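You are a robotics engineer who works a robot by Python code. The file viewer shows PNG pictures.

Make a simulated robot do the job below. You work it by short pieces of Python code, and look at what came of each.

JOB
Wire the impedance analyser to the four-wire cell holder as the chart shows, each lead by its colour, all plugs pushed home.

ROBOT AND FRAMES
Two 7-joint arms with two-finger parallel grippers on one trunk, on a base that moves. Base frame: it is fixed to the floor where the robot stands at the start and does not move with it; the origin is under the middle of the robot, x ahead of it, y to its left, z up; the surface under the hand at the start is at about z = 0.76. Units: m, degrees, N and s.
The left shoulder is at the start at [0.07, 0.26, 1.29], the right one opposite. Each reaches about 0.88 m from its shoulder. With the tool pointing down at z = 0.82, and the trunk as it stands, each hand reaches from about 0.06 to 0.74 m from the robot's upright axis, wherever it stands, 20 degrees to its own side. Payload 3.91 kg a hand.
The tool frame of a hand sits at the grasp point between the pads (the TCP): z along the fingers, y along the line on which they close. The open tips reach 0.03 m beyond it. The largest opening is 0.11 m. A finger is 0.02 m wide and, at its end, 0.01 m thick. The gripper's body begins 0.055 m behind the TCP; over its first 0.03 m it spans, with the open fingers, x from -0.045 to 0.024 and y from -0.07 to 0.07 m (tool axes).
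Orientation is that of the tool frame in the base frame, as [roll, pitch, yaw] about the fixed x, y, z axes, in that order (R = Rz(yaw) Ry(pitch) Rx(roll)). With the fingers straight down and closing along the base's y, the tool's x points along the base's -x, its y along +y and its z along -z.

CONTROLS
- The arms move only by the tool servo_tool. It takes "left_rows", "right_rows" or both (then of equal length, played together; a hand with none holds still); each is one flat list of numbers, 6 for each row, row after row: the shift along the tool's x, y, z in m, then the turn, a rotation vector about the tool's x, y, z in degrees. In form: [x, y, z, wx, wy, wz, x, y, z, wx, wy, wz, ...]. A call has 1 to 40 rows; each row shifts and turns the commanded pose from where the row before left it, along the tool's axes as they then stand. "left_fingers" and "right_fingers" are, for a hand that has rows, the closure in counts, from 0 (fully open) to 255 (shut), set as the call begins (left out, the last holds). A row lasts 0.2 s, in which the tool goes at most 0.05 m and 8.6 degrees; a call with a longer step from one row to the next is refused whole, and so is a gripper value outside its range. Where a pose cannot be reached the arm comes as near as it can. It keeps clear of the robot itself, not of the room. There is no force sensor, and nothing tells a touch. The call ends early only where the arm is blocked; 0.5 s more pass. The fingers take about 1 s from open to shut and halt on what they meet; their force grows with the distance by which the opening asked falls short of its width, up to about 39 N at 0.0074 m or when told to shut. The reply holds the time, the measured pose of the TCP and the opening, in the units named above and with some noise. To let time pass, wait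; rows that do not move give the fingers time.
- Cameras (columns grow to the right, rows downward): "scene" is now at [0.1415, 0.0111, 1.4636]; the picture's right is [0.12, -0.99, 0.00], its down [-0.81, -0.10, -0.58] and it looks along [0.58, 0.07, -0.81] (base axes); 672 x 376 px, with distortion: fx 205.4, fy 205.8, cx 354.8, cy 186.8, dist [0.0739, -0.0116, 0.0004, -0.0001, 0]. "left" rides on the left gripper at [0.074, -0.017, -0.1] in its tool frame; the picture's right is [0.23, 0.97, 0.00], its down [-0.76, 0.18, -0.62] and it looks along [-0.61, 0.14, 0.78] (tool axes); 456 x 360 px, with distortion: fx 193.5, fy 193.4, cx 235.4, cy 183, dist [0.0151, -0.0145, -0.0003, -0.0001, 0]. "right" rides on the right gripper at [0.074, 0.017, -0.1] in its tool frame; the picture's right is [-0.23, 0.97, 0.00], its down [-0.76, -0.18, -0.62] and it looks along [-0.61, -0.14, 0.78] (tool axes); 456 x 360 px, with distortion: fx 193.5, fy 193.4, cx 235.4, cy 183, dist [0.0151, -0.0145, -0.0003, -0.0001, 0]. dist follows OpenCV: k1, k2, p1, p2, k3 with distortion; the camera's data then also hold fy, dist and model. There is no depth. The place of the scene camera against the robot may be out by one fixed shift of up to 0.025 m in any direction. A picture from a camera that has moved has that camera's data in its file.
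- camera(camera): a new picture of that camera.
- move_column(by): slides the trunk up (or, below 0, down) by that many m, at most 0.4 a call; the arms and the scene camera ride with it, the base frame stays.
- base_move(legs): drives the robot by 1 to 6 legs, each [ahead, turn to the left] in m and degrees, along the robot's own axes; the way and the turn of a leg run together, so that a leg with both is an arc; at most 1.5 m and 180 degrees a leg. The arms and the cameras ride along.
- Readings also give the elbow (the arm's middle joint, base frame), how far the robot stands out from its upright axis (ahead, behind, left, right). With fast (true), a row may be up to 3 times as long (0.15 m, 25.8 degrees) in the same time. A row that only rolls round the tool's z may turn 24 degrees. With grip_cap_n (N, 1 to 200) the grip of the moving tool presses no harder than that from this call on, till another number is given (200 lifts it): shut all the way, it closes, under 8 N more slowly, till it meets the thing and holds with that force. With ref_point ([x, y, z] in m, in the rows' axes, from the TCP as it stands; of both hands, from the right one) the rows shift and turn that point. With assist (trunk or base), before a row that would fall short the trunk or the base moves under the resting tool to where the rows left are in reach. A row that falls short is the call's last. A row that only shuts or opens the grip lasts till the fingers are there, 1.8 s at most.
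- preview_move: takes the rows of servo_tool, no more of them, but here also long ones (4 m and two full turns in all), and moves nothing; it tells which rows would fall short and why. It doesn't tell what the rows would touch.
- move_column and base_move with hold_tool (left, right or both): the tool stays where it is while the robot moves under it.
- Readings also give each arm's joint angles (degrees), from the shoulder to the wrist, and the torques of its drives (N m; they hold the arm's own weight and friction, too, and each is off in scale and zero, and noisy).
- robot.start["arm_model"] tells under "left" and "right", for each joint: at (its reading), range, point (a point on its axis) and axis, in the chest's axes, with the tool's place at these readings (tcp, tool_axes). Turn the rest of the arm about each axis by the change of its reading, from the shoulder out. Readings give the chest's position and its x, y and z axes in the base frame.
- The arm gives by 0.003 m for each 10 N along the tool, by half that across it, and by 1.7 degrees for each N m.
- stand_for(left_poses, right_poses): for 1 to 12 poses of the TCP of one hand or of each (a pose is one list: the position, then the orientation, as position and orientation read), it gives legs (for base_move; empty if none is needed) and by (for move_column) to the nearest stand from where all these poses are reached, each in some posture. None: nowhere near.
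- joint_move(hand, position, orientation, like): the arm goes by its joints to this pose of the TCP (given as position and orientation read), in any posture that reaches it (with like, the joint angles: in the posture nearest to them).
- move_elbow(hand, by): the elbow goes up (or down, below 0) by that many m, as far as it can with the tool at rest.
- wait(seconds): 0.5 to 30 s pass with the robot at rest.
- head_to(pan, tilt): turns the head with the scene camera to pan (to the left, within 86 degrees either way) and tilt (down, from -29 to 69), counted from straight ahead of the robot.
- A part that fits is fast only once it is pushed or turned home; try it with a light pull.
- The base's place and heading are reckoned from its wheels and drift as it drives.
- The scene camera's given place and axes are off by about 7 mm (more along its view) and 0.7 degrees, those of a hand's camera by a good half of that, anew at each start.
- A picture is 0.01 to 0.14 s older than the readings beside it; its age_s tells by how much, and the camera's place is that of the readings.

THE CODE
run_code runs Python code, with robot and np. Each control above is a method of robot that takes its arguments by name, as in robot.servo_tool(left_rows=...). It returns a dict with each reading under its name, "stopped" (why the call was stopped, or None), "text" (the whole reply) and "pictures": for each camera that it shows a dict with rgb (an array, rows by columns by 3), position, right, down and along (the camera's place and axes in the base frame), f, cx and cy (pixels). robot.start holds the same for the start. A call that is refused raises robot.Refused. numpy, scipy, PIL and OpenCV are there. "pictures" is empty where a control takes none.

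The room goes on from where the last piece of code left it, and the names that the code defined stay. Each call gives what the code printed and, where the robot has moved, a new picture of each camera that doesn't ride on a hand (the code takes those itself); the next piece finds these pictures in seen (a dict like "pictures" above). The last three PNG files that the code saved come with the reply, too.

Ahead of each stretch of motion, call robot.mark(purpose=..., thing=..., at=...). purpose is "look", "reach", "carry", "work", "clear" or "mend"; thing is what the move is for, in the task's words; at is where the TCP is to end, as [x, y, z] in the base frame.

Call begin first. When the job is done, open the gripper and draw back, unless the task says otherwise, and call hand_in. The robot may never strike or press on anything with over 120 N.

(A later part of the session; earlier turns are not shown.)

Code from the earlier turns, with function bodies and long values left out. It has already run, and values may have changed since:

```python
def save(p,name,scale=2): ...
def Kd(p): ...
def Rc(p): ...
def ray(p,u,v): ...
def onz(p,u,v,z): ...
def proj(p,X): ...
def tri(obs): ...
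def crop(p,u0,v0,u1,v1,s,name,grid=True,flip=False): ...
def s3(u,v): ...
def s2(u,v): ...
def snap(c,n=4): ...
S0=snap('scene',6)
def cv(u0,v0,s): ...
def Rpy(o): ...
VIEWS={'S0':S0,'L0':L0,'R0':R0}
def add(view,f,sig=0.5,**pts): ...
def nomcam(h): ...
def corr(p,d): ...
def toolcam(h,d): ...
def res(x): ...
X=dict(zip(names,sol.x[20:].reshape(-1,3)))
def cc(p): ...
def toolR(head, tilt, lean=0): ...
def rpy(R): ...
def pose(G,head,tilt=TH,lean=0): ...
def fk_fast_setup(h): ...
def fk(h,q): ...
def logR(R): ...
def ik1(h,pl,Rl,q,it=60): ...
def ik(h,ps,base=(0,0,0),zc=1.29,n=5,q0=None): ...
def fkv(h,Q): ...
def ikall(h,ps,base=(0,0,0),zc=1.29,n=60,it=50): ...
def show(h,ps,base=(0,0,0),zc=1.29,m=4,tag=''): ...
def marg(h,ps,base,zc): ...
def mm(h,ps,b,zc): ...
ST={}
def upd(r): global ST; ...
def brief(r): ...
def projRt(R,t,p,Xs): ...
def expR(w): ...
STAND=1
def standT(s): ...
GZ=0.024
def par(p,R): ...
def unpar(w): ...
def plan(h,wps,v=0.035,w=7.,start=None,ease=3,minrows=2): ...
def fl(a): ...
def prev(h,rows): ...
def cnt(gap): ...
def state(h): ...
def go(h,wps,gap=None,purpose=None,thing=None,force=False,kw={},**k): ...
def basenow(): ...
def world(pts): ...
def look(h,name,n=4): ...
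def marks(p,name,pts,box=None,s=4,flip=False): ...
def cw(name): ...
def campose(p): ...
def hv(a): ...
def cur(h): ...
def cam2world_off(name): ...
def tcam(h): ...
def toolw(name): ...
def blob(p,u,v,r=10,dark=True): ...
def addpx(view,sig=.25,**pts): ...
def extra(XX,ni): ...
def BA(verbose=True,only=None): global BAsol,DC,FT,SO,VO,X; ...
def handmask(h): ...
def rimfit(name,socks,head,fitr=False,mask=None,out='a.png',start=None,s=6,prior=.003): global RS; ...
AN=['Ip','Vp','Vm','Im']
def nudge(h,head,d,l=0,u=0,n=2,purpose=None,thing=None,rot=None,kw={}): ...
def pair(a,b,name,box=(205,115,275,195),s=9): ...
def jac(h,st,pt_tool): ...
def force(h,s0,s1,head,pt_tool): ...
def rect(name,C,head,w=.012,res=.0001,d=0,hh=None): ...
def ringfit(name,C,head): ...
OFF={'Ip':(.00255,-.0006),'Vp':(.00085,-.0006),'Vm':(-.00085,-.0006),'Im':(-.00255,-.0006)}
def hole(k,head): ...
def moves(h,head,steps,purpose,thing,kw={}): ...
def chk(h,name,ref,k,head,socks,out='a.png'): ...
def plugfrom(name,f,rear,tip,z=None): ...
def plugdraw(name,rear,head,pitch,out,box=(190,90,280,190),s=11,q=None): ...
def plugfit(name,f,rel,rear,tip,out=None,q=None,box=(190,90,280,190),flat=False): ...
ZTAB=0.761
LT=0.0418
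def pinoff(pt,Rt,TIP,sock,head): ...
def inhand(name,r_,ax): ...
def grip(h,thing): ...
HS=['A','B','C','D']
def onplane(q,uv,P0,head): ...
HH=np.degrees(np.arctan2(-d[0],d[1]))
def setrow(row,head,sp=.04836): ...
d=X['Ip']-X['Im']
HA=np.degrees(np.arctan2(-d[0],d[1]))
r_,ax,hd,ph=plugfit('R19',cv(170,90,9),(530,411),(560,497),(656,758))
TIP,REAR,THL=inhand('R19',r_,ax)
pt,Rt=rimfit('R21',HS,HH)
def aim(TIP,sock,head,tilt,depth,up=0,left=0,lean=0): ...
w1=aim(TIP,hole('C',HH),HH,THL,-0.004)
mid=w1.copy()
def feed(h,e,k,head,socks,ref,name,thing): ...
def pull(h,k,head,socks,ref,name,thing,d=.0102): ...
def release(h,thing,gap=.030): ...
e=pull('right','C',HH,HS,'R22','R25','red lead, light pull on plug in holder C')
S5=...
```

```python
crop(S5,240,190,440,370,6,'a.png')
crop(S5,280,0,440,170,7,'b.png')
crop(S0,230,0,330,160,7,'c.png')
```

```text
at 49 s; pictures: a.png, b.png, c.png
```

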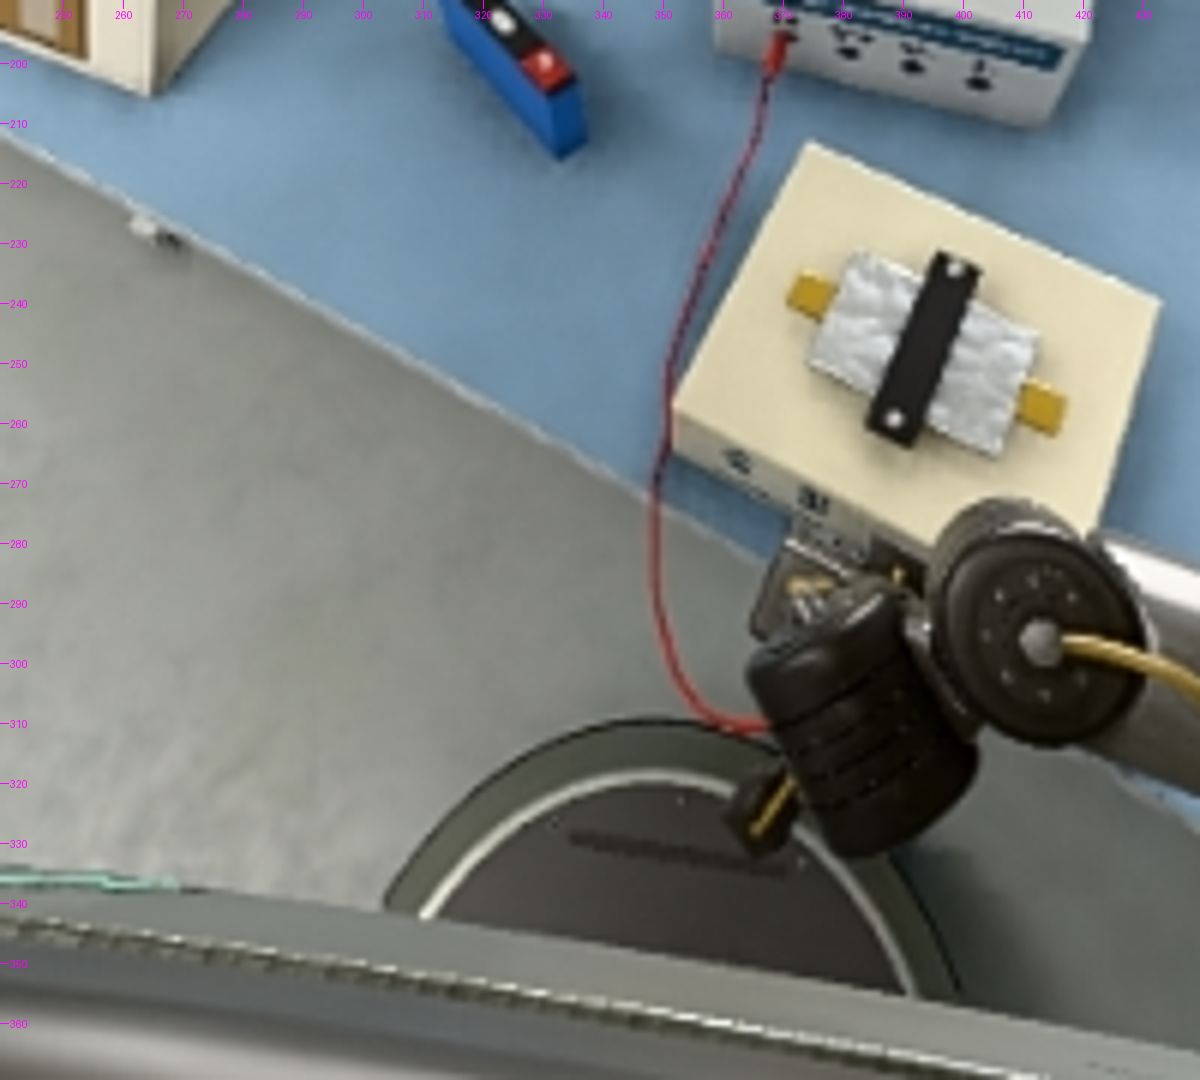

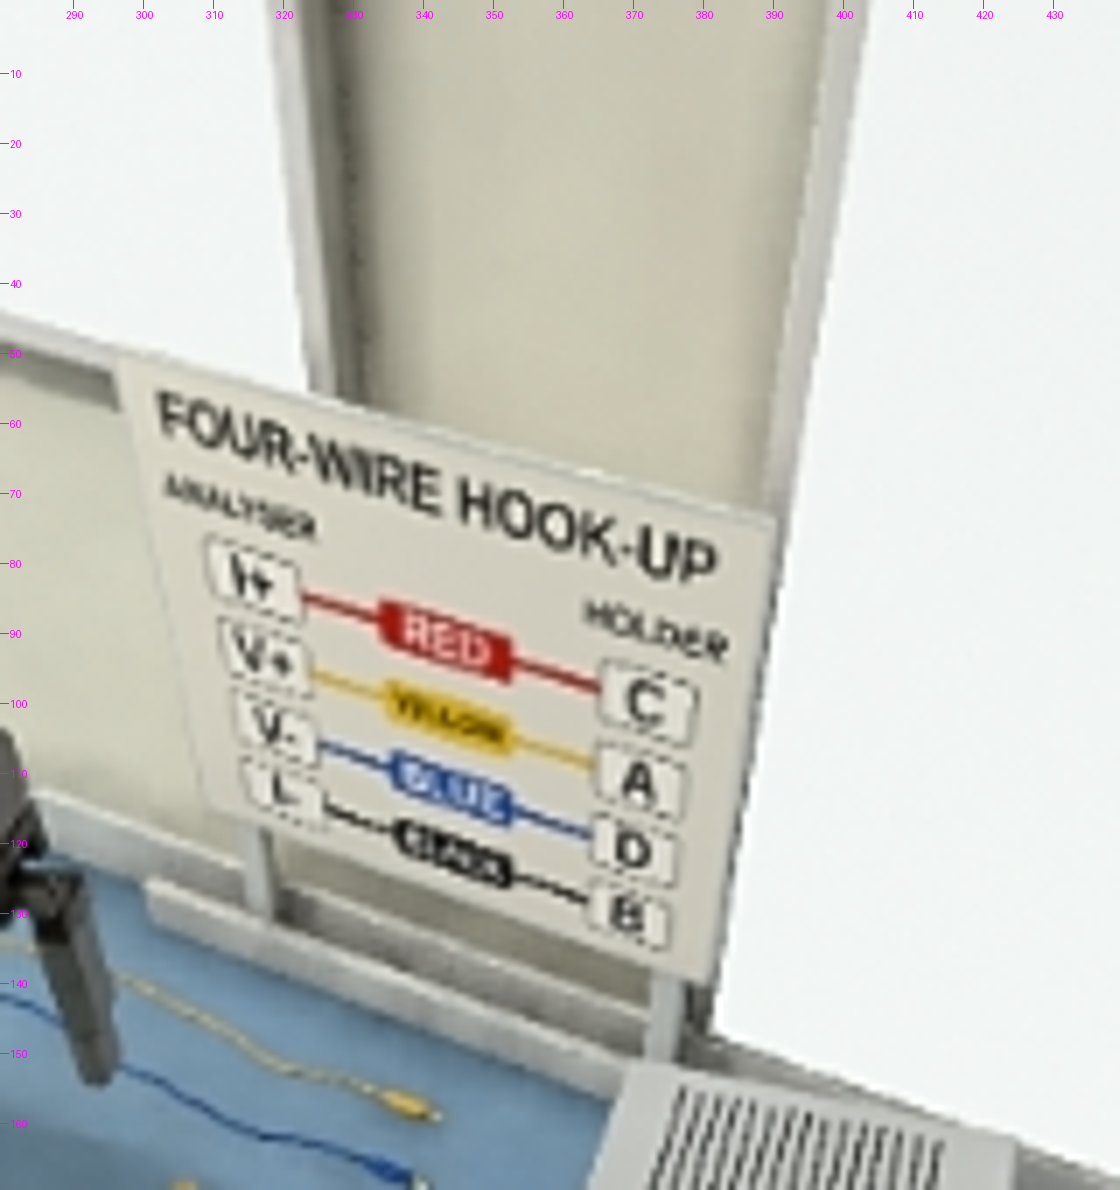

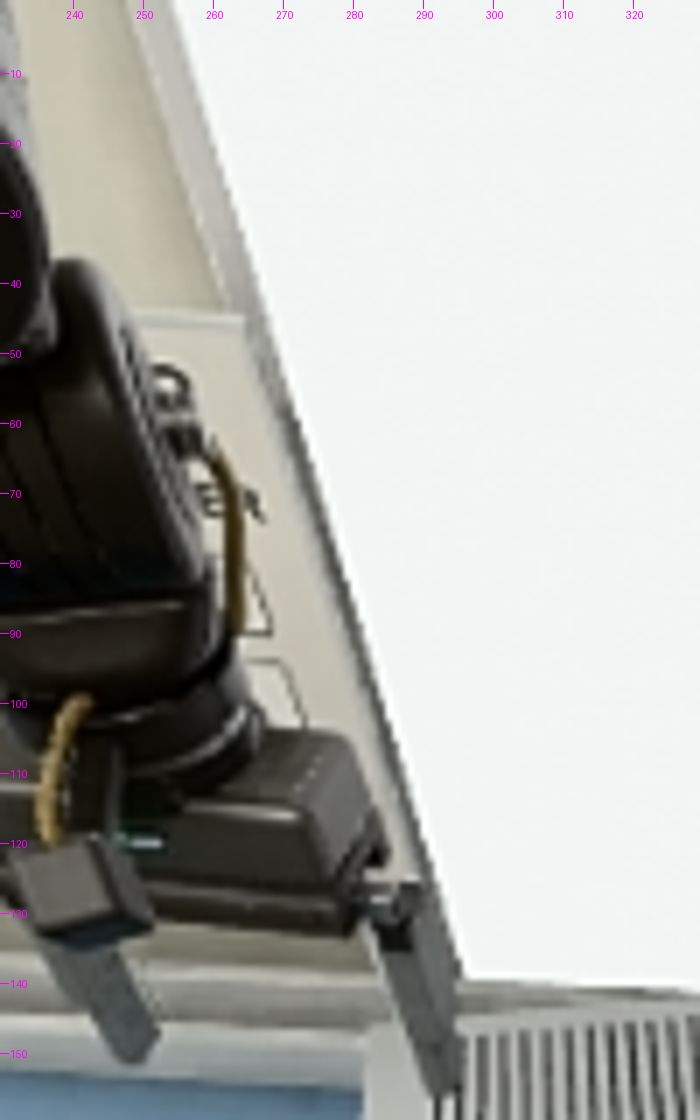

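```python
HT=np.degrees(np.arctan2(0.9086-0.8528,0.6645-0.0312));
print('table heading',HT)
HT=4.0;nT=hv(HT)
def line2d(obs):
    A=[];b=[]
    for name,uv in obs:
        o,w=ray(cw(name),*uv);o2=np.array([o@nT,o[2]]);w2=np.array([w@nT,w[2]]);w2/=np.linalg.norm(w2);n=np.array([-w2[1],w2[0]]);A.append(n);b.append(n@o2)
    A=np.array(A);b=np.array(b);x=np.linalg.lstsq(A,b,rcond=None)[0];return x,(A@x-b).round(4)
top=[('S1',cv(430,140,5)(150,169)),('S2',cv(340,130,9)(1000,368)),('R1',cv(0,0,6)(1100,1330)),('R2',s3(2,610)),('R2',s3(215,703)),('R17',s3(2,703)),('R17',s3(340,686)),('R6',s3(10,712))]
base=[('S1',cv(430,140,5)(150,226)),('S2',cv(340,130,9)(1000,466)),('R1',cv(0,0,6)(1100,1240)),('R2',s3(2,482)),('R2',s3(290,630)),('R17',s3(2,632)),('R17',s3(210,618))]
print('top',line2d(top));print('base',line2d(base))
print('black plug along table normal',np.array([.8155,-.071,0])@nT,'far',X['kfar']@nT)
print('frame foot',tri([(cw('S0'),*cv(230,0,7)(462,978)),(cw('S5'),*cv(280,0,7)(713,1030))]))
for name,uv in [('S0',cv(230,0,7)(462,978)),('S5',cv(280,0,7)(713,1030))]:
    o,w=ray(cw(name),*uv);print([(o+w*(d-o@nT)/(w@nT)).round(3) for d in(.87,.89,.91)])
for name,uv in [('S0',cv(230,0,7)(200,60)),('S5',cv(280,0,7)(850,100))]:
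    o,w=ray(cw(name),*uv);print([(o+w*(d-o@nT)/(w@nT)).round(3) for d in(.87,.89,.91)])
for z in (0.0,0.04):
    print('foot ends',z,onz(cw('S1'),*cv(340,200,9)(345,858),z),onz(cw('S5'),*cv(240,190,6)(140,235),z))
    print('foot in R21',onz(cw('R21'),*s3(672,3),z),onz(cw('R21'),*s3(683,92),z),onz(cw('R21'),*s3(100,240),z),onz(cw('R21'),*s3(3,150),z))
for z in (0.1,.2,.3):print('base rim',z,[(np.linalg.norm((onz(cw('S5'),*cv(240,190,6)(*xy),z)-np.array([-.049,-.0095,0]))[:2])).round(3) for xy in[(650,718),(385,900),(958,990)]])
print('red loop',onz(cw('S5'),*cv(240,190,6)(735,728),.77),onz(cw('S5'),*cv(240,190,6)(655,600),.765))
```

```text
table heading 5.035321969837882
top (array([0.8883, 0.8004]), array([ 0.0016,  0.0014, -0.0049, -0.0088, -0.0177, -0.0074, -0.012 ,
        0.0479]))
base (array([0.8506, 0.7649]), array([-0.0003, -0.0021,  0.0028,  0.0002, -0.0007,  0.0001, -0.0001]))
black plug along table normal 0.8085607733510537 far 0.7831472021921974
frame foot (array([0.8418, 0.3414, 0.8289]), [0.0011296075026208919, 0.0011296075026208017])
[array([0.848, 0.345, 0.822]), array([0.867, 0.355, 0.804]), array([0.887, 0.365, 0.786])]
[array([0.848, 0.343, 0.824]), array([0.868, 0.351, 0.805]), array([0.887, 0.358, 0.786])]
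[array([0.848, 0.34 , 1.273]), array([0.868, 0.349, 1.268]), array([0.887, 0.359, 1.263])]
[array([0.848, 0.348, 1.357]), array([0.867, 0.356, 1.352]), array([0.887, 0.364, 1.346])]
foot ends 0.0 [0.3758 0.0245 0.    ] [0.3137 1.0434 0.    ]
foot in R21 [0.4782 0.0292 0.    ] [0.5794 0.0266 0.    ] [ 0.6151 -0.9436  0.    ] [ 0.4633 -0.9391  0.    ]
foot ends 0.04 [0.3684 0.0251 0.04  ] [0.3079 1.0181 0.04  ]
foot in R21 [0.463  0.0292 0.04  ] [0.56   0.0268 0.04  ] [ 0.5942 -0.9029  0.04  ] [ 0.4487 -0.8986  0.04  ]
base rim 0.1 [np.float64(0.292), np.float64(0.292), np.float64(0.294)]
base rim 0.2 [np.float64(0.282), np.float64(0.276), np.float64(0.279)]
base rim 0.3 [np.float64(0.272), np.float64(0.26), np.float64(0.264)]
red loop [0.1677 0.0585 0.77  ] [0.1973 0.1303 0.765 ]
at 49 s; pictures: none, as the robot has not moved
```

```python
print('top',line2d(top[:-1]))
for nm,uv1,uv2 in [('R2',s3(135,515),s3(208,555)),('R3',s3(40,668),s3(127,700)),('R1',cv(0,0,6)(1003,1194),cv(0,0,6)(1080,1202))]:
    plugfrom(nm,lambda a,b:(a,b),uv1,uv2)
print(toolR(90,18,10)[:,2],toolR(90,18,-10)[:,2])
T=dict(near=pose([.815,-.075,.77],90,18,10),nearhi=pose([.80,-.075,.85],90,18,10),hi1=pose([.68,.09,1.02],70,18),hi2=pose([.53,.11,1.05],45,18),Imh=pose([.535,.09,.86],15.6,18),Im=pose([.59,.10,.81],15.6,18),far=pose([.745,-.225,.77],-60,20))
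print(list(T))
for b in [(-.0,.013,25),(.024,.024,25),(.04,.035,30)]:
  for zc in [1.22,1.28,1.34]:
    print(b,zc,[ (lambda r:'--' if r is None else '%d/%d'%(r[1],r[0][3]))(marg('right',ps,b,zc)) for ps in T.values()])
```

```text
top (array([0.8633, 0.8235]), array([ 0.0009,  0.0007, -0.0027,  0.0034, -0.0049,  0.0035, -0.0008]))
rear [ 0.82  -0.084  0.767] tip [ 0.8168 -0.0409  0.767 ] len 0.0432 heading 94.3
rear [ 0.8157 -0.0828  0.767 ] tip [ 0.8164 -0.0395  0.767 ] len 0.0433 heading 89.1
rear [ 0.8187 -0.0932  0.767 ] tip [ 0.8157 -0.0443  0.767 ] len 0.049 heading 93.5
[-0.1651  0.309  -0.9366] [ 0.1651  0.309  -0.9366]
['near', 'nearhi', 'hi1', 'hi2', 'Imh', 'Im', 'far']
(-0.0, 0.013, 25) 1.22 ['--', '--', '27/85', '9/117', '--', '10/100', '18/62']
(-0.0, 0.013, 25) 1.28 ['--', '--', '26/84', '8/118', '7/109', '20/93', '32/55']
(-0.0, 0.013, 25) 1.34 ['--', '--', '31/82', '12/116', '18/102', '31/79', '40/47']
(0.024, 0.024, 25) 1.22 ['--', '--', '25/92', '4/123', '--', '7/105', '14/80']
(0.024, 0.024, 25) 1.28 ['--', '--', '28/92', '4/123', '6/114', '18/98', '27/65']
(0.024, 0.024, 25) 1.34 ['--', '--', '31/89', '7/121', '16/106', '30/85', '38/51']
(0.04, 0.035, 30) 1.22 ['--', '11/35', '26/103', '--', '--', '5/114', '11/88']
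(0.04, 0.035, 30) 1.28 ['--', '--', '26/103', '--', '4/121', '15/107', '23/73']
(0.04, 0.035, 30) 1.34 ['--', '--', '27/100', '--', '15/114', '27/94', '36/62']
at 49 s; pictures: none, as the robot has not moved
```

```python
T=dict(near=pose([.817,-.073,.77],92,15,-11),nearhi=pose([.80,-.075,.85],92,15,-11),hi1=pose([.68,.09,1.02],70,15),hi2=pose([.54,.11,1.04],50,15),Imh=pose([.535,.09,.86],15.6,15),Im=pose([.59,.10,.81],15.6,15),far=pose([.745,-.225,.77],-60,20))
print(list(T))
for b in [(.024,.024,25),(.04,.032,25),(.04,.025,15)]:
  for zc in [1.20,1.25,1.30]:
    print(b,zc,[ (lambda r:'--' if r is None else '%d/%d'%(r[1],r[0][3]))(marg('right',ps,b,zc)) for ps in T.values()])
for b,zc in [((.04,.032,25),1.25)]:
    show('right',T['near'],b,zc,m=6);show('right',T['Imh'],b,zc,m=6);show('right',T['hi2'],b,zc,m=6)
```

```text
['near', 'nearhi', 'hi1', 'hi2', 'Imh', 'Im', 'far']
(0.024, 0.024, 25) 1.2 ['31/50', '22/65', '19/89', '12/119', '--', '2/105', '11/82']
(0.024, 0.024, 25) 1.25 ['37/41', '27/61', '25/90', '12/119', '--', '10/100', '20/66']
(0.024, 0.024, 25) 1.3 ['22/24', '34/55', '25/90', '14/118', '7/110', '19/94', '31/62']
(0.04, 0.032, 25) 1.2 ['31/57', '22/71', '22/95', '10/123', '--', '0/109', '9/86']
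(0.04, 0.032, 25) 1.25 ['38/50', '27/67', '24/95', '9/123', '--', '9/104', '17/80']
(0.04, 0.032, 25) 1.3 ['36/38', '34/62', '27/94', '11/122', '6/113', '18/98', '29/66']
(0.04, 0.025, 15) 1.2 ['31/34', '24/55', '26/81', '16/111', '--', '5/98', '13/76']
(0.04, 0.025, 15) 1.25 ['13/16', '28/50', '24/80', '18/111', '0/108', '13/93', '25/59']
(0.04, 0.025, 15) 1.3 ['--', '32/41', '27/80', '17/111', '9/103', '19/86', '36/52']
 right (0.04, 0.032, 25) 1.25 48
     [ 39   6  33  58  -9 -86 270] [ 0.47 -0.12  0.98]
     [ 52   1  42  45  56 -72 203] [ 0.51 -0.07  1.04]
     [ 55  34 -43  39 -66 -23   4] [ 0.55 -0.23  1.08]
     [ 62  37 -69  43 -60  -7  18] [ 0.56 -0.24  1.11]
     [  72   39 -101   50  -46    9   37] [ 0.57 -0.24  1.15]
     [  86   33 -147   57  -15   21   68] [ 0.59 -0.21  1.2 ]
 right (0.04, 0.032, 25) 1.25 20
     [  82   21 -102  115  -83  -28  194] [ 0.58 -0.12  1.19]
     [  83   21 -105  115  -81  -27  194] [ 0.59 -0.12  1.2 ]
     [  87   20 -110  116  -76  -26  195] [ 0.59 -0.11  1.22]
     [  89   19 -114  116  -72  -25  195] [ 0.59 -0.11  1.23]
     [ 105    7 -141  117  -45  -20  201] [ 0.56 -0.04  1.33]
     [ 108    3 -147  118  -38  -19  203] [ 0.55 -0.02  1.34]
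 right (0.04, 0.032, 25) 1.25 26
     [102  27 -90 123 -84  -3 161] [ 0.59 -0.16  1.32]
     [102  27 -91 123 -83  -2 161] [ 0.59 -0.16  1.32]
     [107  27 -98 123 -77  -2 162] [ 0.58 -0.16  1.35]
     [ 120   23 -117  124  -58    0  163] [ 0.55 -0.15  1.42]
     [ 131   15 -136  124  -38    2  165] [ 0.51 -0.12  1.48]
     [ 136    9 -147  125  -26    3  166] [ 0.48 -0.1   1.5 ]
at 49 s; pictures: none, as the robot has not moved
```

```python
p0=par(*cur('right'))
wps=[[p0[0]-.004,p0[1],.845,p0[3],25.5],[.285,.012,.895,10,25],[.45,-.05,.935,45,20,-4],[.69,-.115,.965,92,15,-11]]
go('right',wps,gap=.024,purpose='reach',thing='black lead, near plug',v=.042,w=7.5) if False else None
rows,Q=plan('right',wps,v=.042,w=7.5);print(len(rows),prev('right',rows))
```

```text
16 every row is in reach
at 49 s; pictures: scene
```

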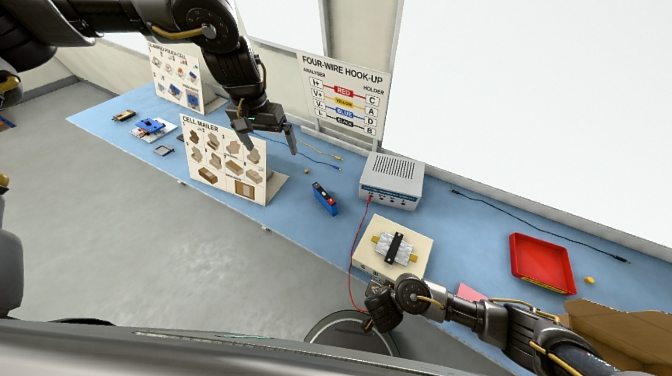

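```python
go('right',wps,purpose='reach',thing='black lead, near plug',v=.042,w=7.5)
p,R=cur('right');robot.mark(purpose='reach',thing='black lead, near plug',at=fl(p+[.08,.037,-.11]))
r=upd(robot.base_move(legs=[[0.088,0]]));STAND+=1;print(r['stopped'],r['robot x, y, heading'])
r=upd(robot.move_column(by=-0.11));state('right')
S6=look('scene','S6');R27=look('right','R27');L2=look('left','L2')
marks(R27,'a.png',{k:X[k] for k in AN+['lrb','lrt','hbr','hbl','hbr0']},(0,0,456,260),3)
marks(S6,'b.png',X,(280,130,600,376),4)
```

```text
16 rows
right G [  0.6896  -0.1158   0.9629  91.9045  14.9616 -10.7617] gap 0.0299 q [34.9, 1.4, 33.9, 76.0, -9.6, -98.1, -89.8] elbow [0.3505, -0.1438, 1.1067] chest z 1.4003 stopped None t 52.7
None [0.0288, 0.0292, 24.7]
right G [  0.7671  -0.0784   0.8528  92.0283  14.8688 -11.0491] gap 0.0299 q [34.9, 1.3, 34.2, 76.0, -10.7, -97.9, -88.9] elbow [0.4275, -0.106, 0.9959] chest z 1.2912 stopped None t 56.4
at 56 s; pictures: scene, a.png, b.png
```

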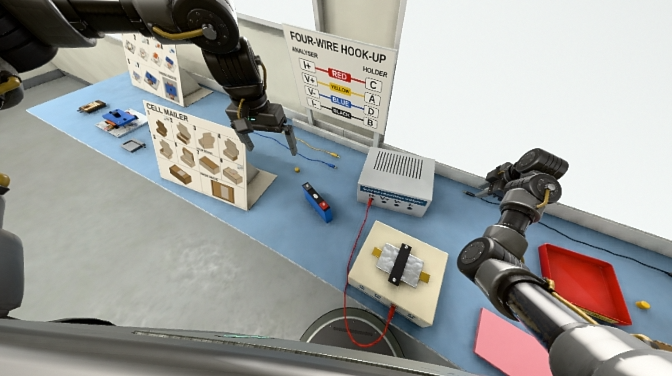

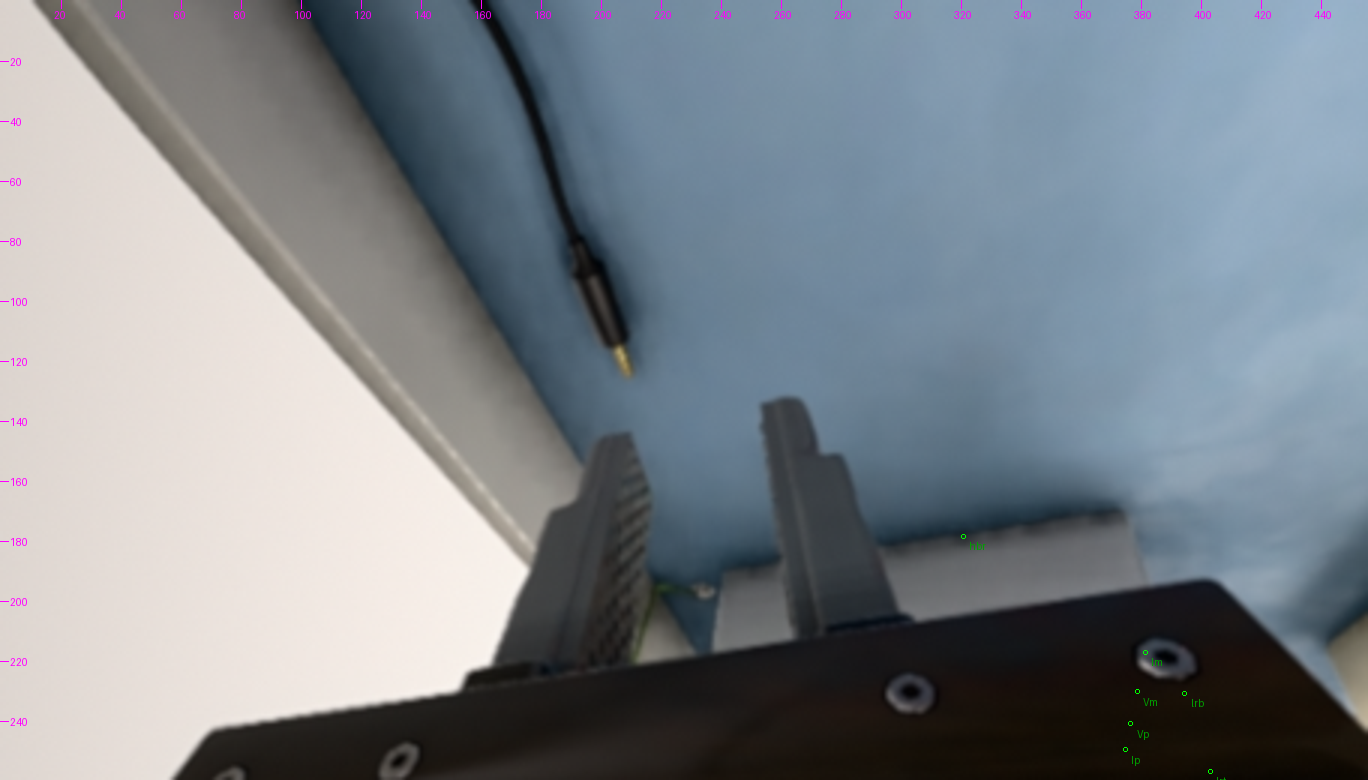

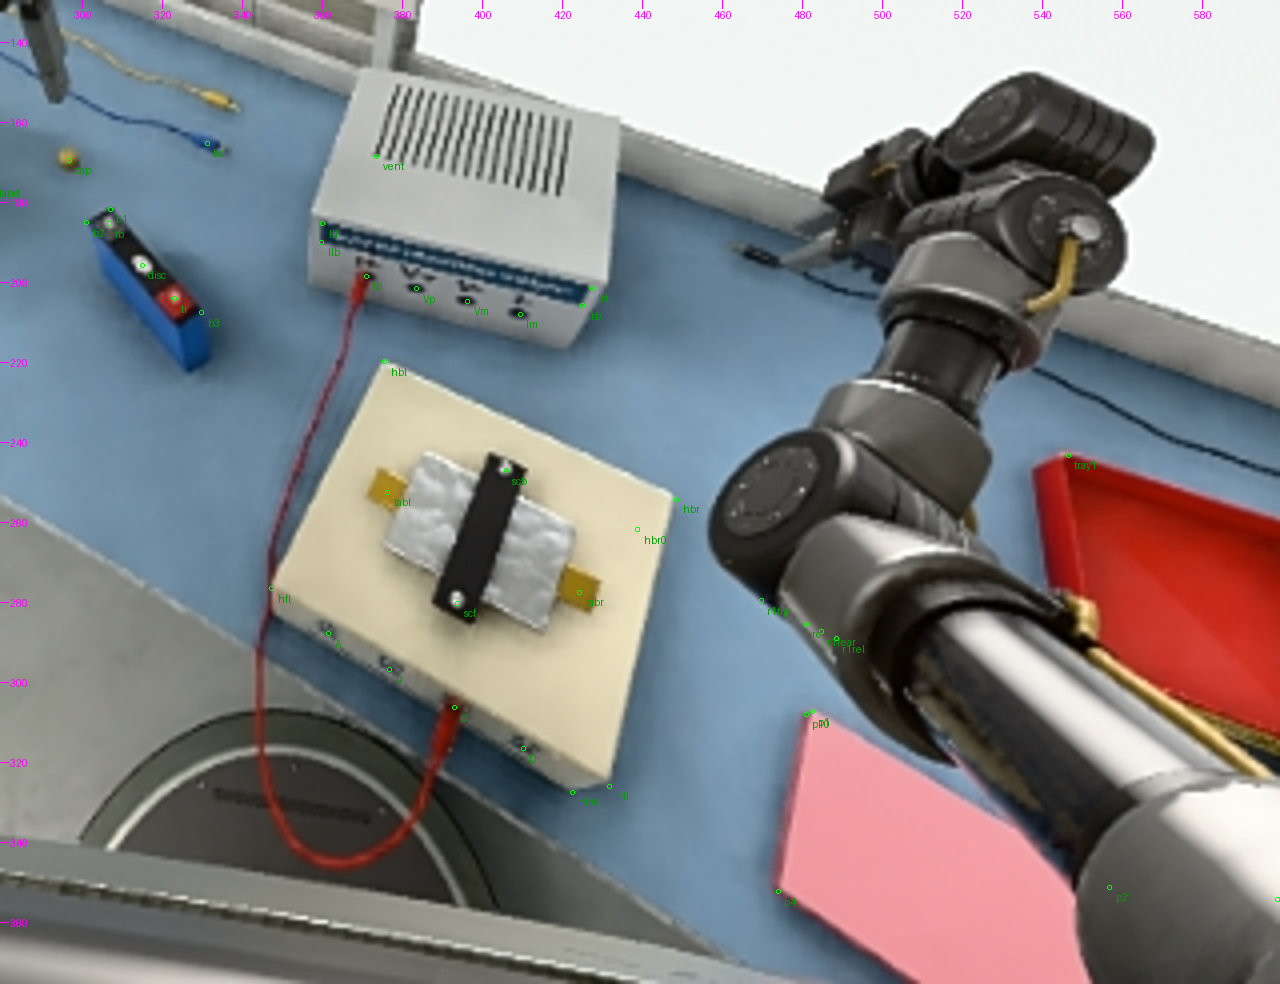

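```python
SO=np.r_[SO,np.zeros((STAND+1-len(SO),3))]
p=dict(R27);p['rgb']=(255*(R27['rgb']/255.)**.6).astype(np.uint8);crop(p,165,65,245,140,13,'a.png')
print('base',line2d(base+[('R27',s3(330,45)),('R27',s3(560,425))]))
print('top back',line2d(top[:-1]+[('R27',s3(60,30)),('R27',s3(500,535))]))
q=cw('R27')
for uv in [s3(330,45),s3(560,425)]:print(onz(q,*uv,.761)@nT,onz(q,*uv,.761))
for uv in [s3(60,30),s3(500,535),s3(85,15),s3(520,535)]:print([(onz(q,*uv,z)@nT).round(4) for z in(.81,.82,.83)])
```

```text
base (array([0.8554, 0.7618]), array([ 0.0011, -0.0007,  0.0038, -0.0002, -0.0011, -0.0001, -0.0003,
       -0.0011, -0.0014]))
top back (array([0.8639, 0.8233]), array([ 0.0011,  0.001 , -0.0026,  0.0034, -0.0049,  0.0035, -0.0008,
        0.    , -0.0007]))
0.8573140810717997 [ 0.8698 -0.1483  0.761 ]
0.8577842598700891 [ 0.8606 -0.0102  0.761 ]
[np.float64(0.8793), np.float64(0.8677), np.float64(0.8561)]
[np.float64(0.8806), np.float64(0.8689), np.float64(0.8571)]
[np.float64(0.8705), np.float64(0.8595), np.float64(0.8485)]
[np.float64(0.8709), np.float64(0.8599), np.float64(0.8489)]
at 56 s; pictures: a.png
```

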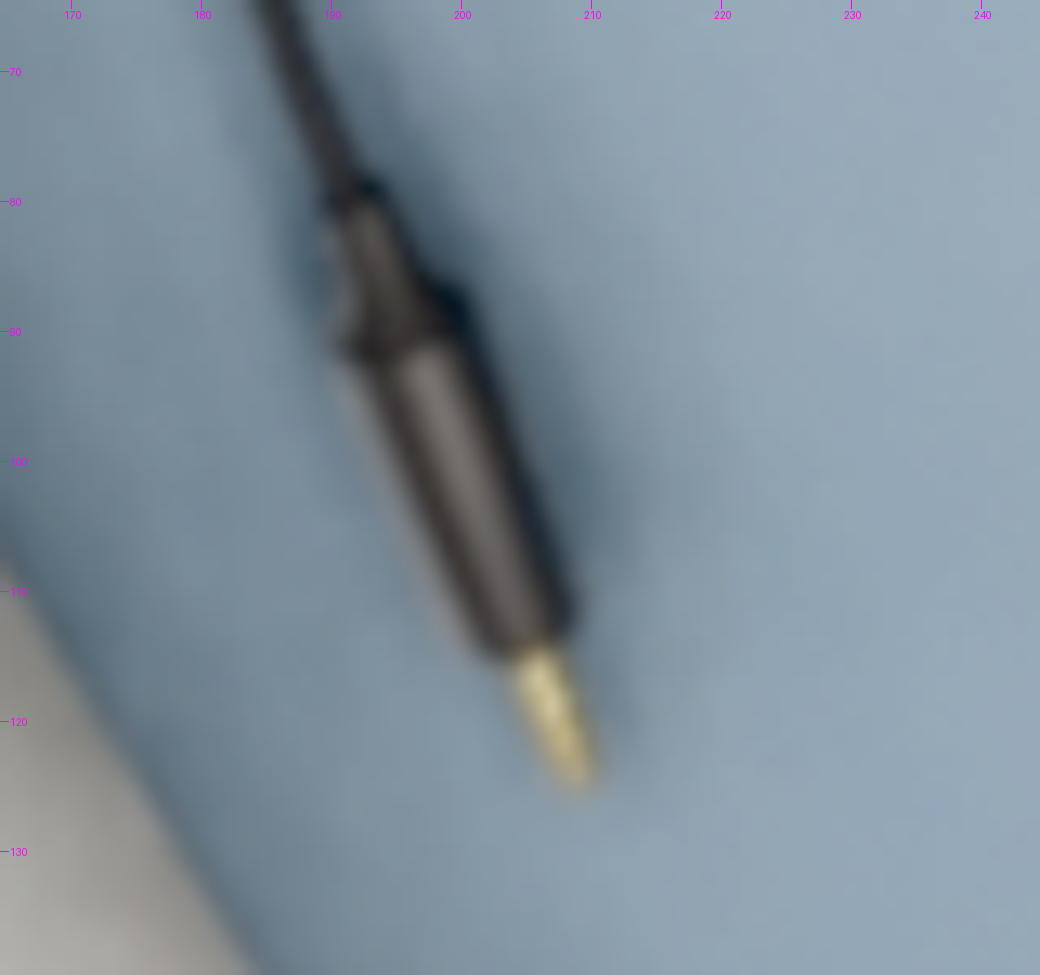

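```python
r_,ax,hd,ph=plugfit('R27',cv(165,65,13),(355,198),(398,317),(577,770),out='b.png',box=(165,65,245,140),flat=True)
print('gap to window',.865-r_@nT)
def graspG(r_,hd,tilt,lean,clear,gap=.02):
    # G such that the plug's axis lies in the pads' mid-plane and the lowest finger corner is 'clear' above the table
    R=toolR(hd,tilt,lean);A=r_+0.0095*hv(hd);dn=toolR(hd,0,lean)[:,2]
    low=min((R@np.array([.0097,sy*(gap/2+.007),FT[1]-GZ]))[2] for sy in(-1,1))
    t=(ZTAB+clear-low-A[2])/dn[2];G=A+dn*t;return G,-t
G,up=graspG(r_,hd,15,-11,.0007);print(G,up,FT)
for c in ([.024,-.055,-.055],[-.045,-.055,-.055],[.024,-.055,-.08]):
    pp_,RR=unpar([*G,hd,15,-11]);print('body corner clearance',.865-(pp_+RR@np.array(c))@nT)
dn=toolR(hd,0,-11)[:,2];Gh=G-dn*.022
go('right',[[*(G-dn*.05-[.006,0,0]),hd,15,-11],[*Gh,hd,15,-11]],gap=.020,purpose='reach',thing='black lead, near plug',v=.02)
R28=look('right','R28');p=dict(R28);p['rgb']=(255*(R28['rgb']/255.)**.6).astype(np.uint8);crop(p,190,95,280,185,12,'a.png')
```

```text
rear [ 0.8181 -0.0823  0.767 ] heading 91.3 pitch -0.0 res [-0.3 -0.4  0.3  0.5 -0.1 -0. ]
gap to window 0.05467580738612743
[ 0.817  -0.0729  0.7712] 0.004229999963955129 [0.0097 0.0279]
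body corner clearance 0.0165353228741979
body corner clearance 0.01677175070693604
body corner clearance 0.02144529038261711
6 rows
right G [  0.8124  -0.072    0.7927  91.4116  14.8725 -10.8896] gap 0.0198 q [40.3, 7.4, 30.9, 50.8, -9.5, -80.3, -88.1] elbow [0.465, -0.1281, 1.0245] chest z 1.2917 stopped None t 58.0
at 58 s; pictures: scene, b.png, a.png
```

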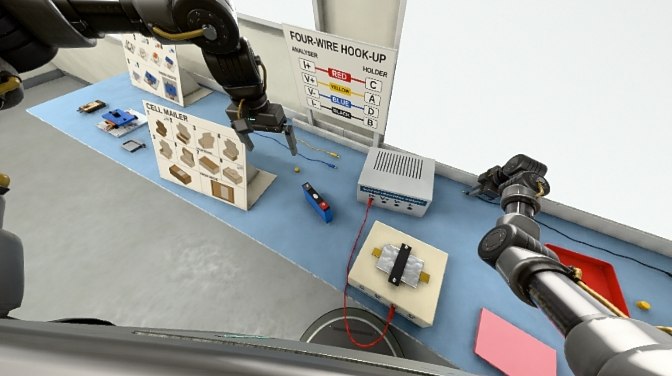

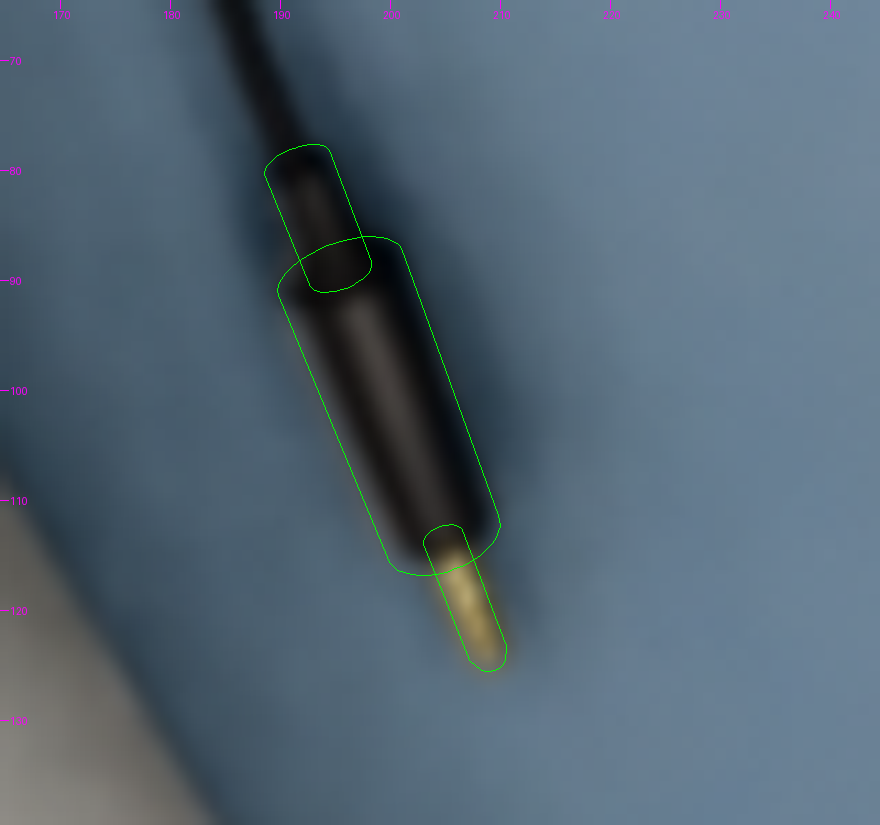

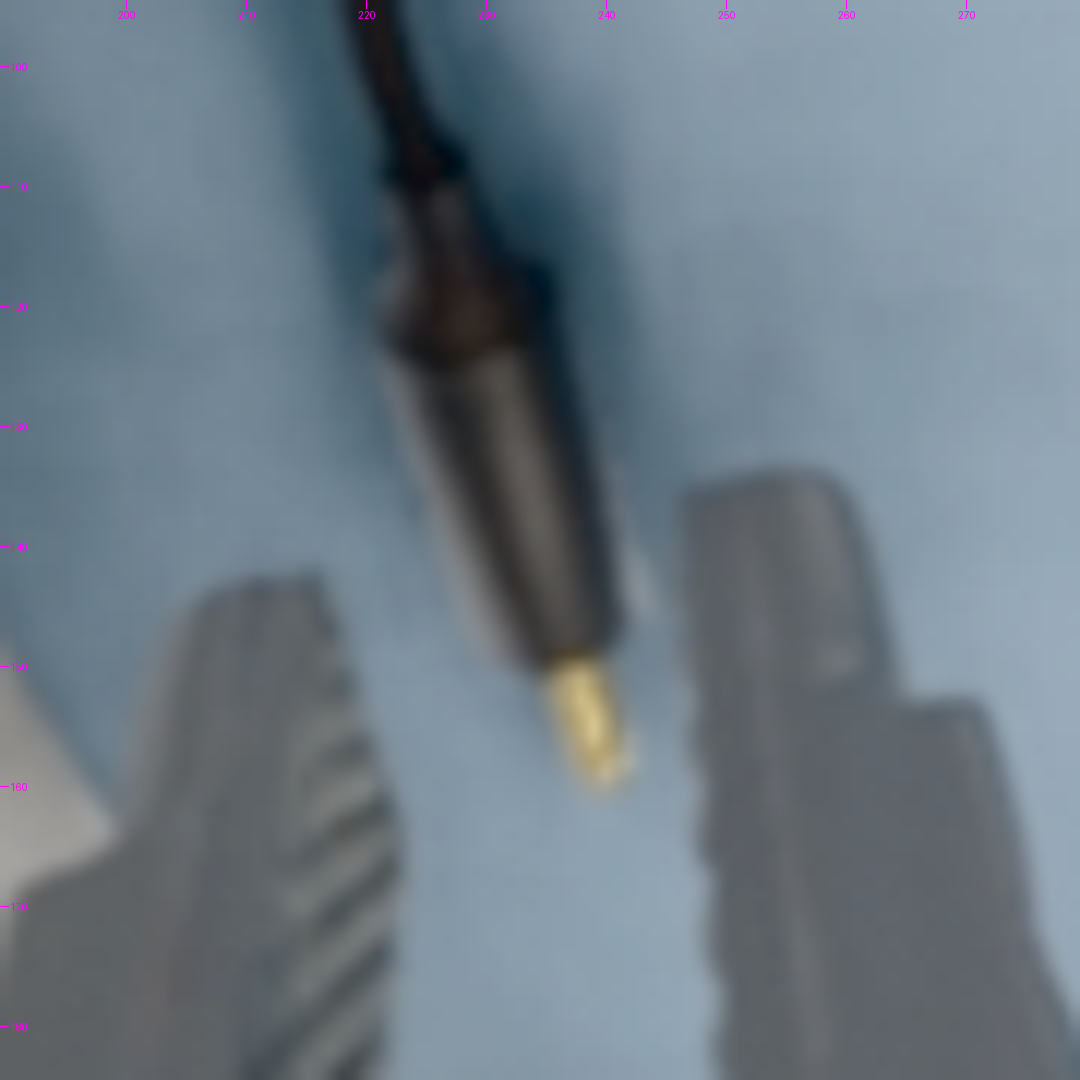

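```python
f1=cv(165,65,13);f2=cv(190,95,12)
for a,b_ in [((355,198),(425,165)),((398,317),(467,303)),((577,770),(601,762))]:print(tri([(cw('R27'),*f1(*a)),(cw('R28'),*f2(*b_))]))
r_,ax,hd,ph=plugfit('R28',f2,(425,165),(467,303),(601,762),flat=True)
p_,R_=toolw('R28');print('lateral in tool',R_.T@(r_-p_),R_.T@(r_+LT*ax-p_))
G,up=graspG(r_,hd,15,-11,.0003);print(G,up)
go('right',[[*G,hd,15,-11]],purpose='reach',thing='black lead, near plug',v=.012)
force('right',R28['st'],ST,hd,np.array([0,0,.028]))
R29=look('right','R29');p=dict(R29);p['rgb']=(255*(R29['rgb']/255.)**.6).astype(np.uint8);crop(p,190,110,280,200,12,'a.png')
```

```text
(array([ 0.8181, -0.0921,  0.7678]), [0.0002971132847798888, 0.0002971132847798852])
(array([ 0.8168, -0.0845,  0.7707]), [0.0003300478415010097, 0.00033004784150114674])
(array([ 0.8166, -0.0416,  0.7688]), [0.0003971694136668647, 0.00039716941366658217])
rear [ 0.8184 -0.0814  0.767 ] heading 91.1 pitch 0.0 res [ 0.  -0.1 -0.   0.2 -0.  -0.2]
lateral in tool [ 0.0159 -0.0008  0.047 ] [-0.0245 -0.001   0.0577]
[ 0.8175 -0.0719  0.7708] 0.003822594082481669
4 rows
right G [  0.8182  -0.072    0.7724  90.9922  14.8955 -10.8632] gap 0.0199 q [41.9, 9.0, 30.1, 43.1, -8.8, -74.6, -88.3] elbow [0.4762, -0.1355, 1.0312] chest z 1.2922 stopped None t 59.1
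hand pushes with (fwd,left,up) N [-0.1 -1.2 -3.5] resid [ 0.22  0.45  0.14 -0.17 -0.05  0.    0.03]
at 59 s; pictures: scene, a.png
```

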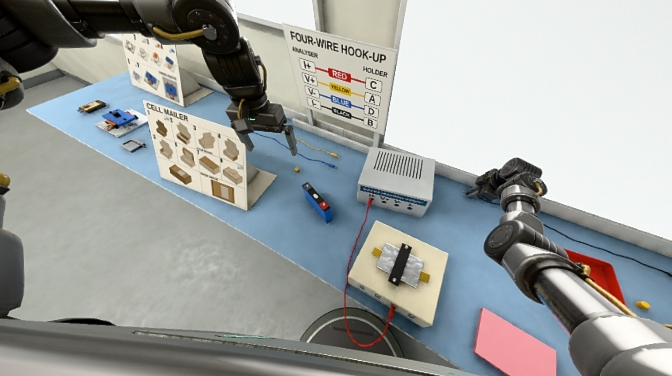

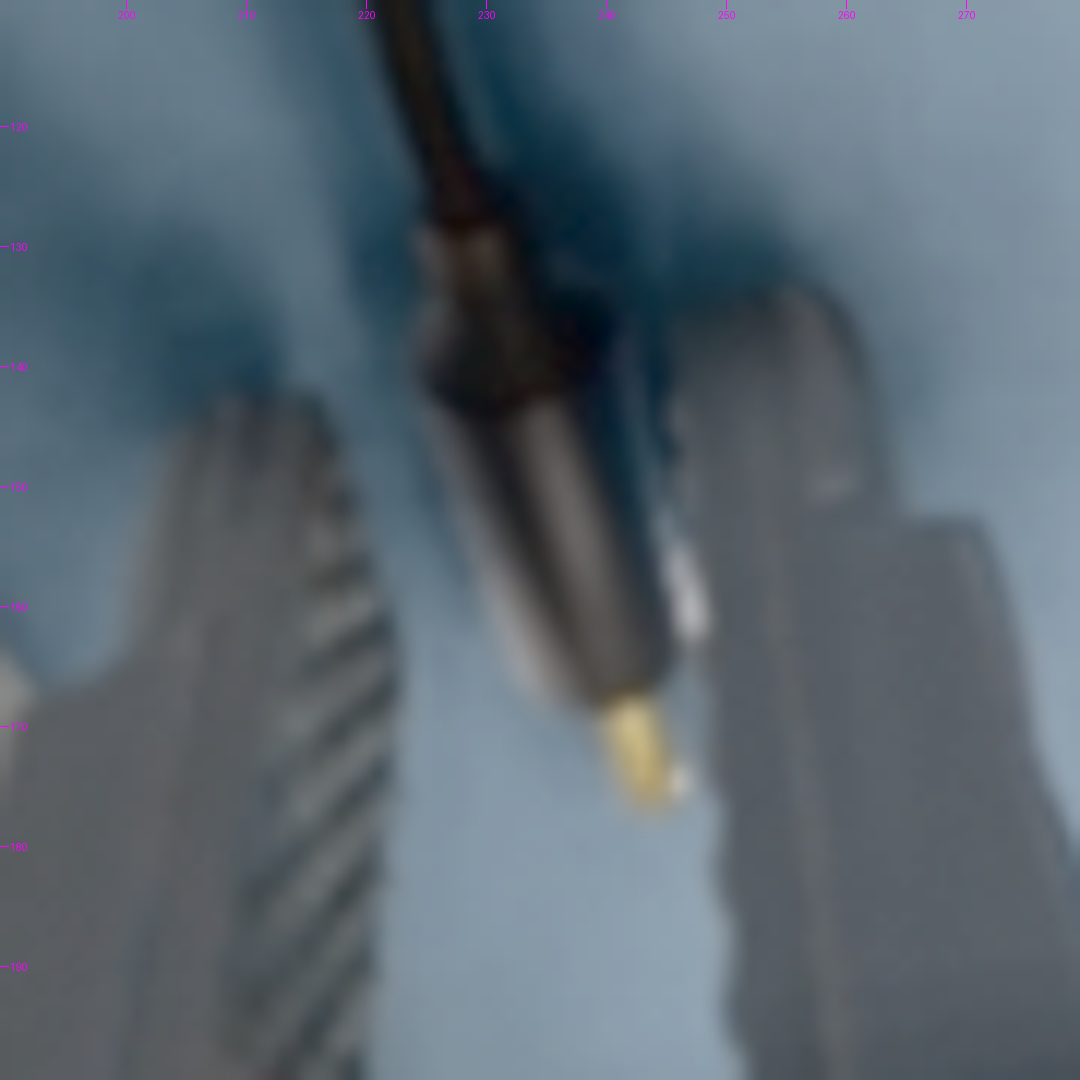

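```python
ZTAB=0.7622;f3=cv(190,110,12)
r_,ax,hd,ph=plugfit('R29',f3,(466,210),(513,352),(648,785),flat=True)
TIP,REAR,THL=inhand('R29',r_,ax);rK,axK=r_,ax
grip('right','black lead, near plug');force('right',R28['st'],ST,hd,np.array([0,0,.028]))
R30=look('right','R30');print(inhand('R30',rK,axK))
def gam(p,g=.6):
    q=dict(p);q['rgb']=(255*(p['rgb']/255.)**g).astype(np.uint8);return q
pair(gam(R29),gam(R30),'a.png')
```

```text
rear [ 0.818  -0.082   0.7682] heading 90.8 pitch -0.0 res [ 0.1 -0.3 -0.2 -0.2  0.1  0.9]
TIP [-0.0297  0.001   0.0361] REAR [0.0107 0.0011 0.0254] level tilt 14.9
right G [  0.8181  -0.0721   0.7721  91.0031  14.9394 -10.8204] gap 0.0107 q [41.9, 9.0, 30.2, 43.1, -8.9, -74.7, -88.3] elbow [0.4762, -0.1355, 1.0312] chest z 1.2921 stopped None t 59.9
hand pushes with (fwd,left,up) N [ 0.1 -1.7 -3.2] resid [-0.38  0.35  0.33  0.01 -0.07  0.01  0.04]
TIP [-0.0299  0.0009  0.0359] REAR [0.0105 0.001  0.0251] level tilt 15.0
(array([-0.0299,  0.0009,  0.0359]), array([0.0105, 0.001 , 0.0251]), np.float64(14.97464089394357))
at 60 s; pictures: scene, a.png
```

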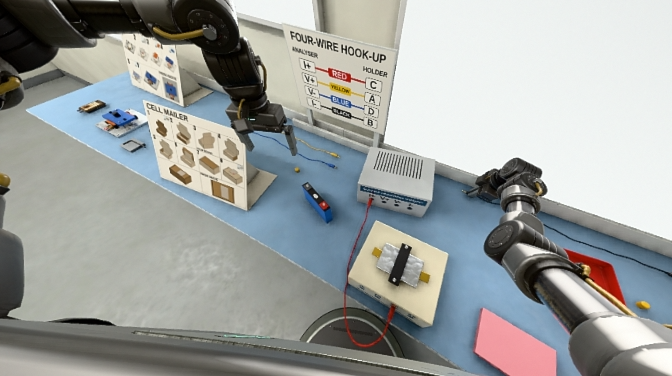

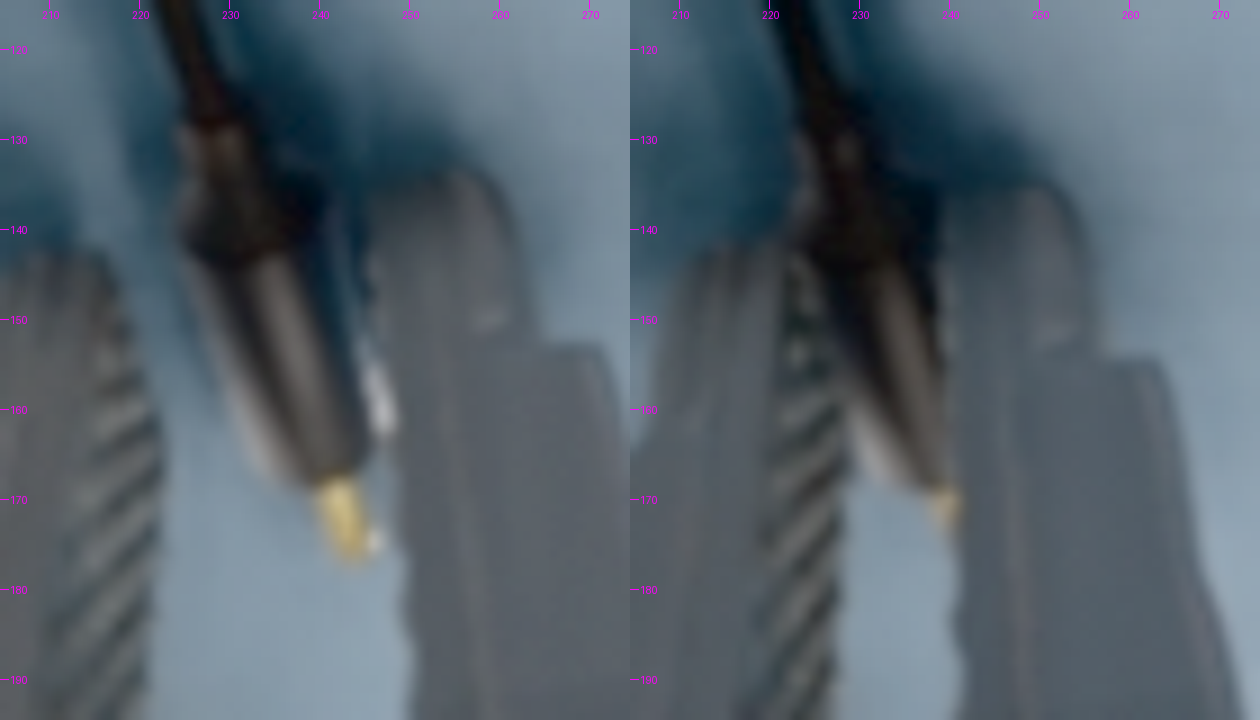

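```python
TIP=np.array([-0.0301,-0.0004,0.0353]);THL=14.6
p,R=cur('right');robot.mark(purpose='carry',thing='black lead, plug to analyser I-',at=fl(p+[0,0,.125]))
r=upd(robot.move_column(by=0.125));state('right')
R31=look('right','R31');pair(gam(R30),gam(R31),'a.png')
Gh=hole('Im',HA)-0.064*hv(HA)+[0,0,.05];print(Gh)
ins=[aim(TIP,hole('Im',HA),HA,THL,-.004),aim(TIP,hole('Im',HA),HA,THL,.026)]
for zt in [1.04,1.0,.97]:
    wps=[[.77,-.02,.9+(zt-.9)*.4,85,16,-7],[.66,.07,zt-.015,60,20,-2],[.56,.105,zt,35,22,0],[.533,.097,.93,20,17,0],[*Gh,HA,THL,0]]
    rows,Q=plan('right',wps+ins,v=.035,w=7);print(zt,len(rows),prev('right',rows))
```

```text
right G [  0.8191  -0.0718   0.8939  90.9528  14.9253 -10.8286] gap 0.0107 q [42.0, 8.7, 30.4, 43.2, -7.3, -74.6, -89.8] elbow [0.4768, -0.1328, 1.1552] chest z 1.4163 stopped None t 62.1
[0.5377 0.0869 0.8556]
1.04 21 every row is in reach
1.0 20 every row is in reach
0.97 19 every row is in reach
at 62 s; pictures: scene, a.png
```

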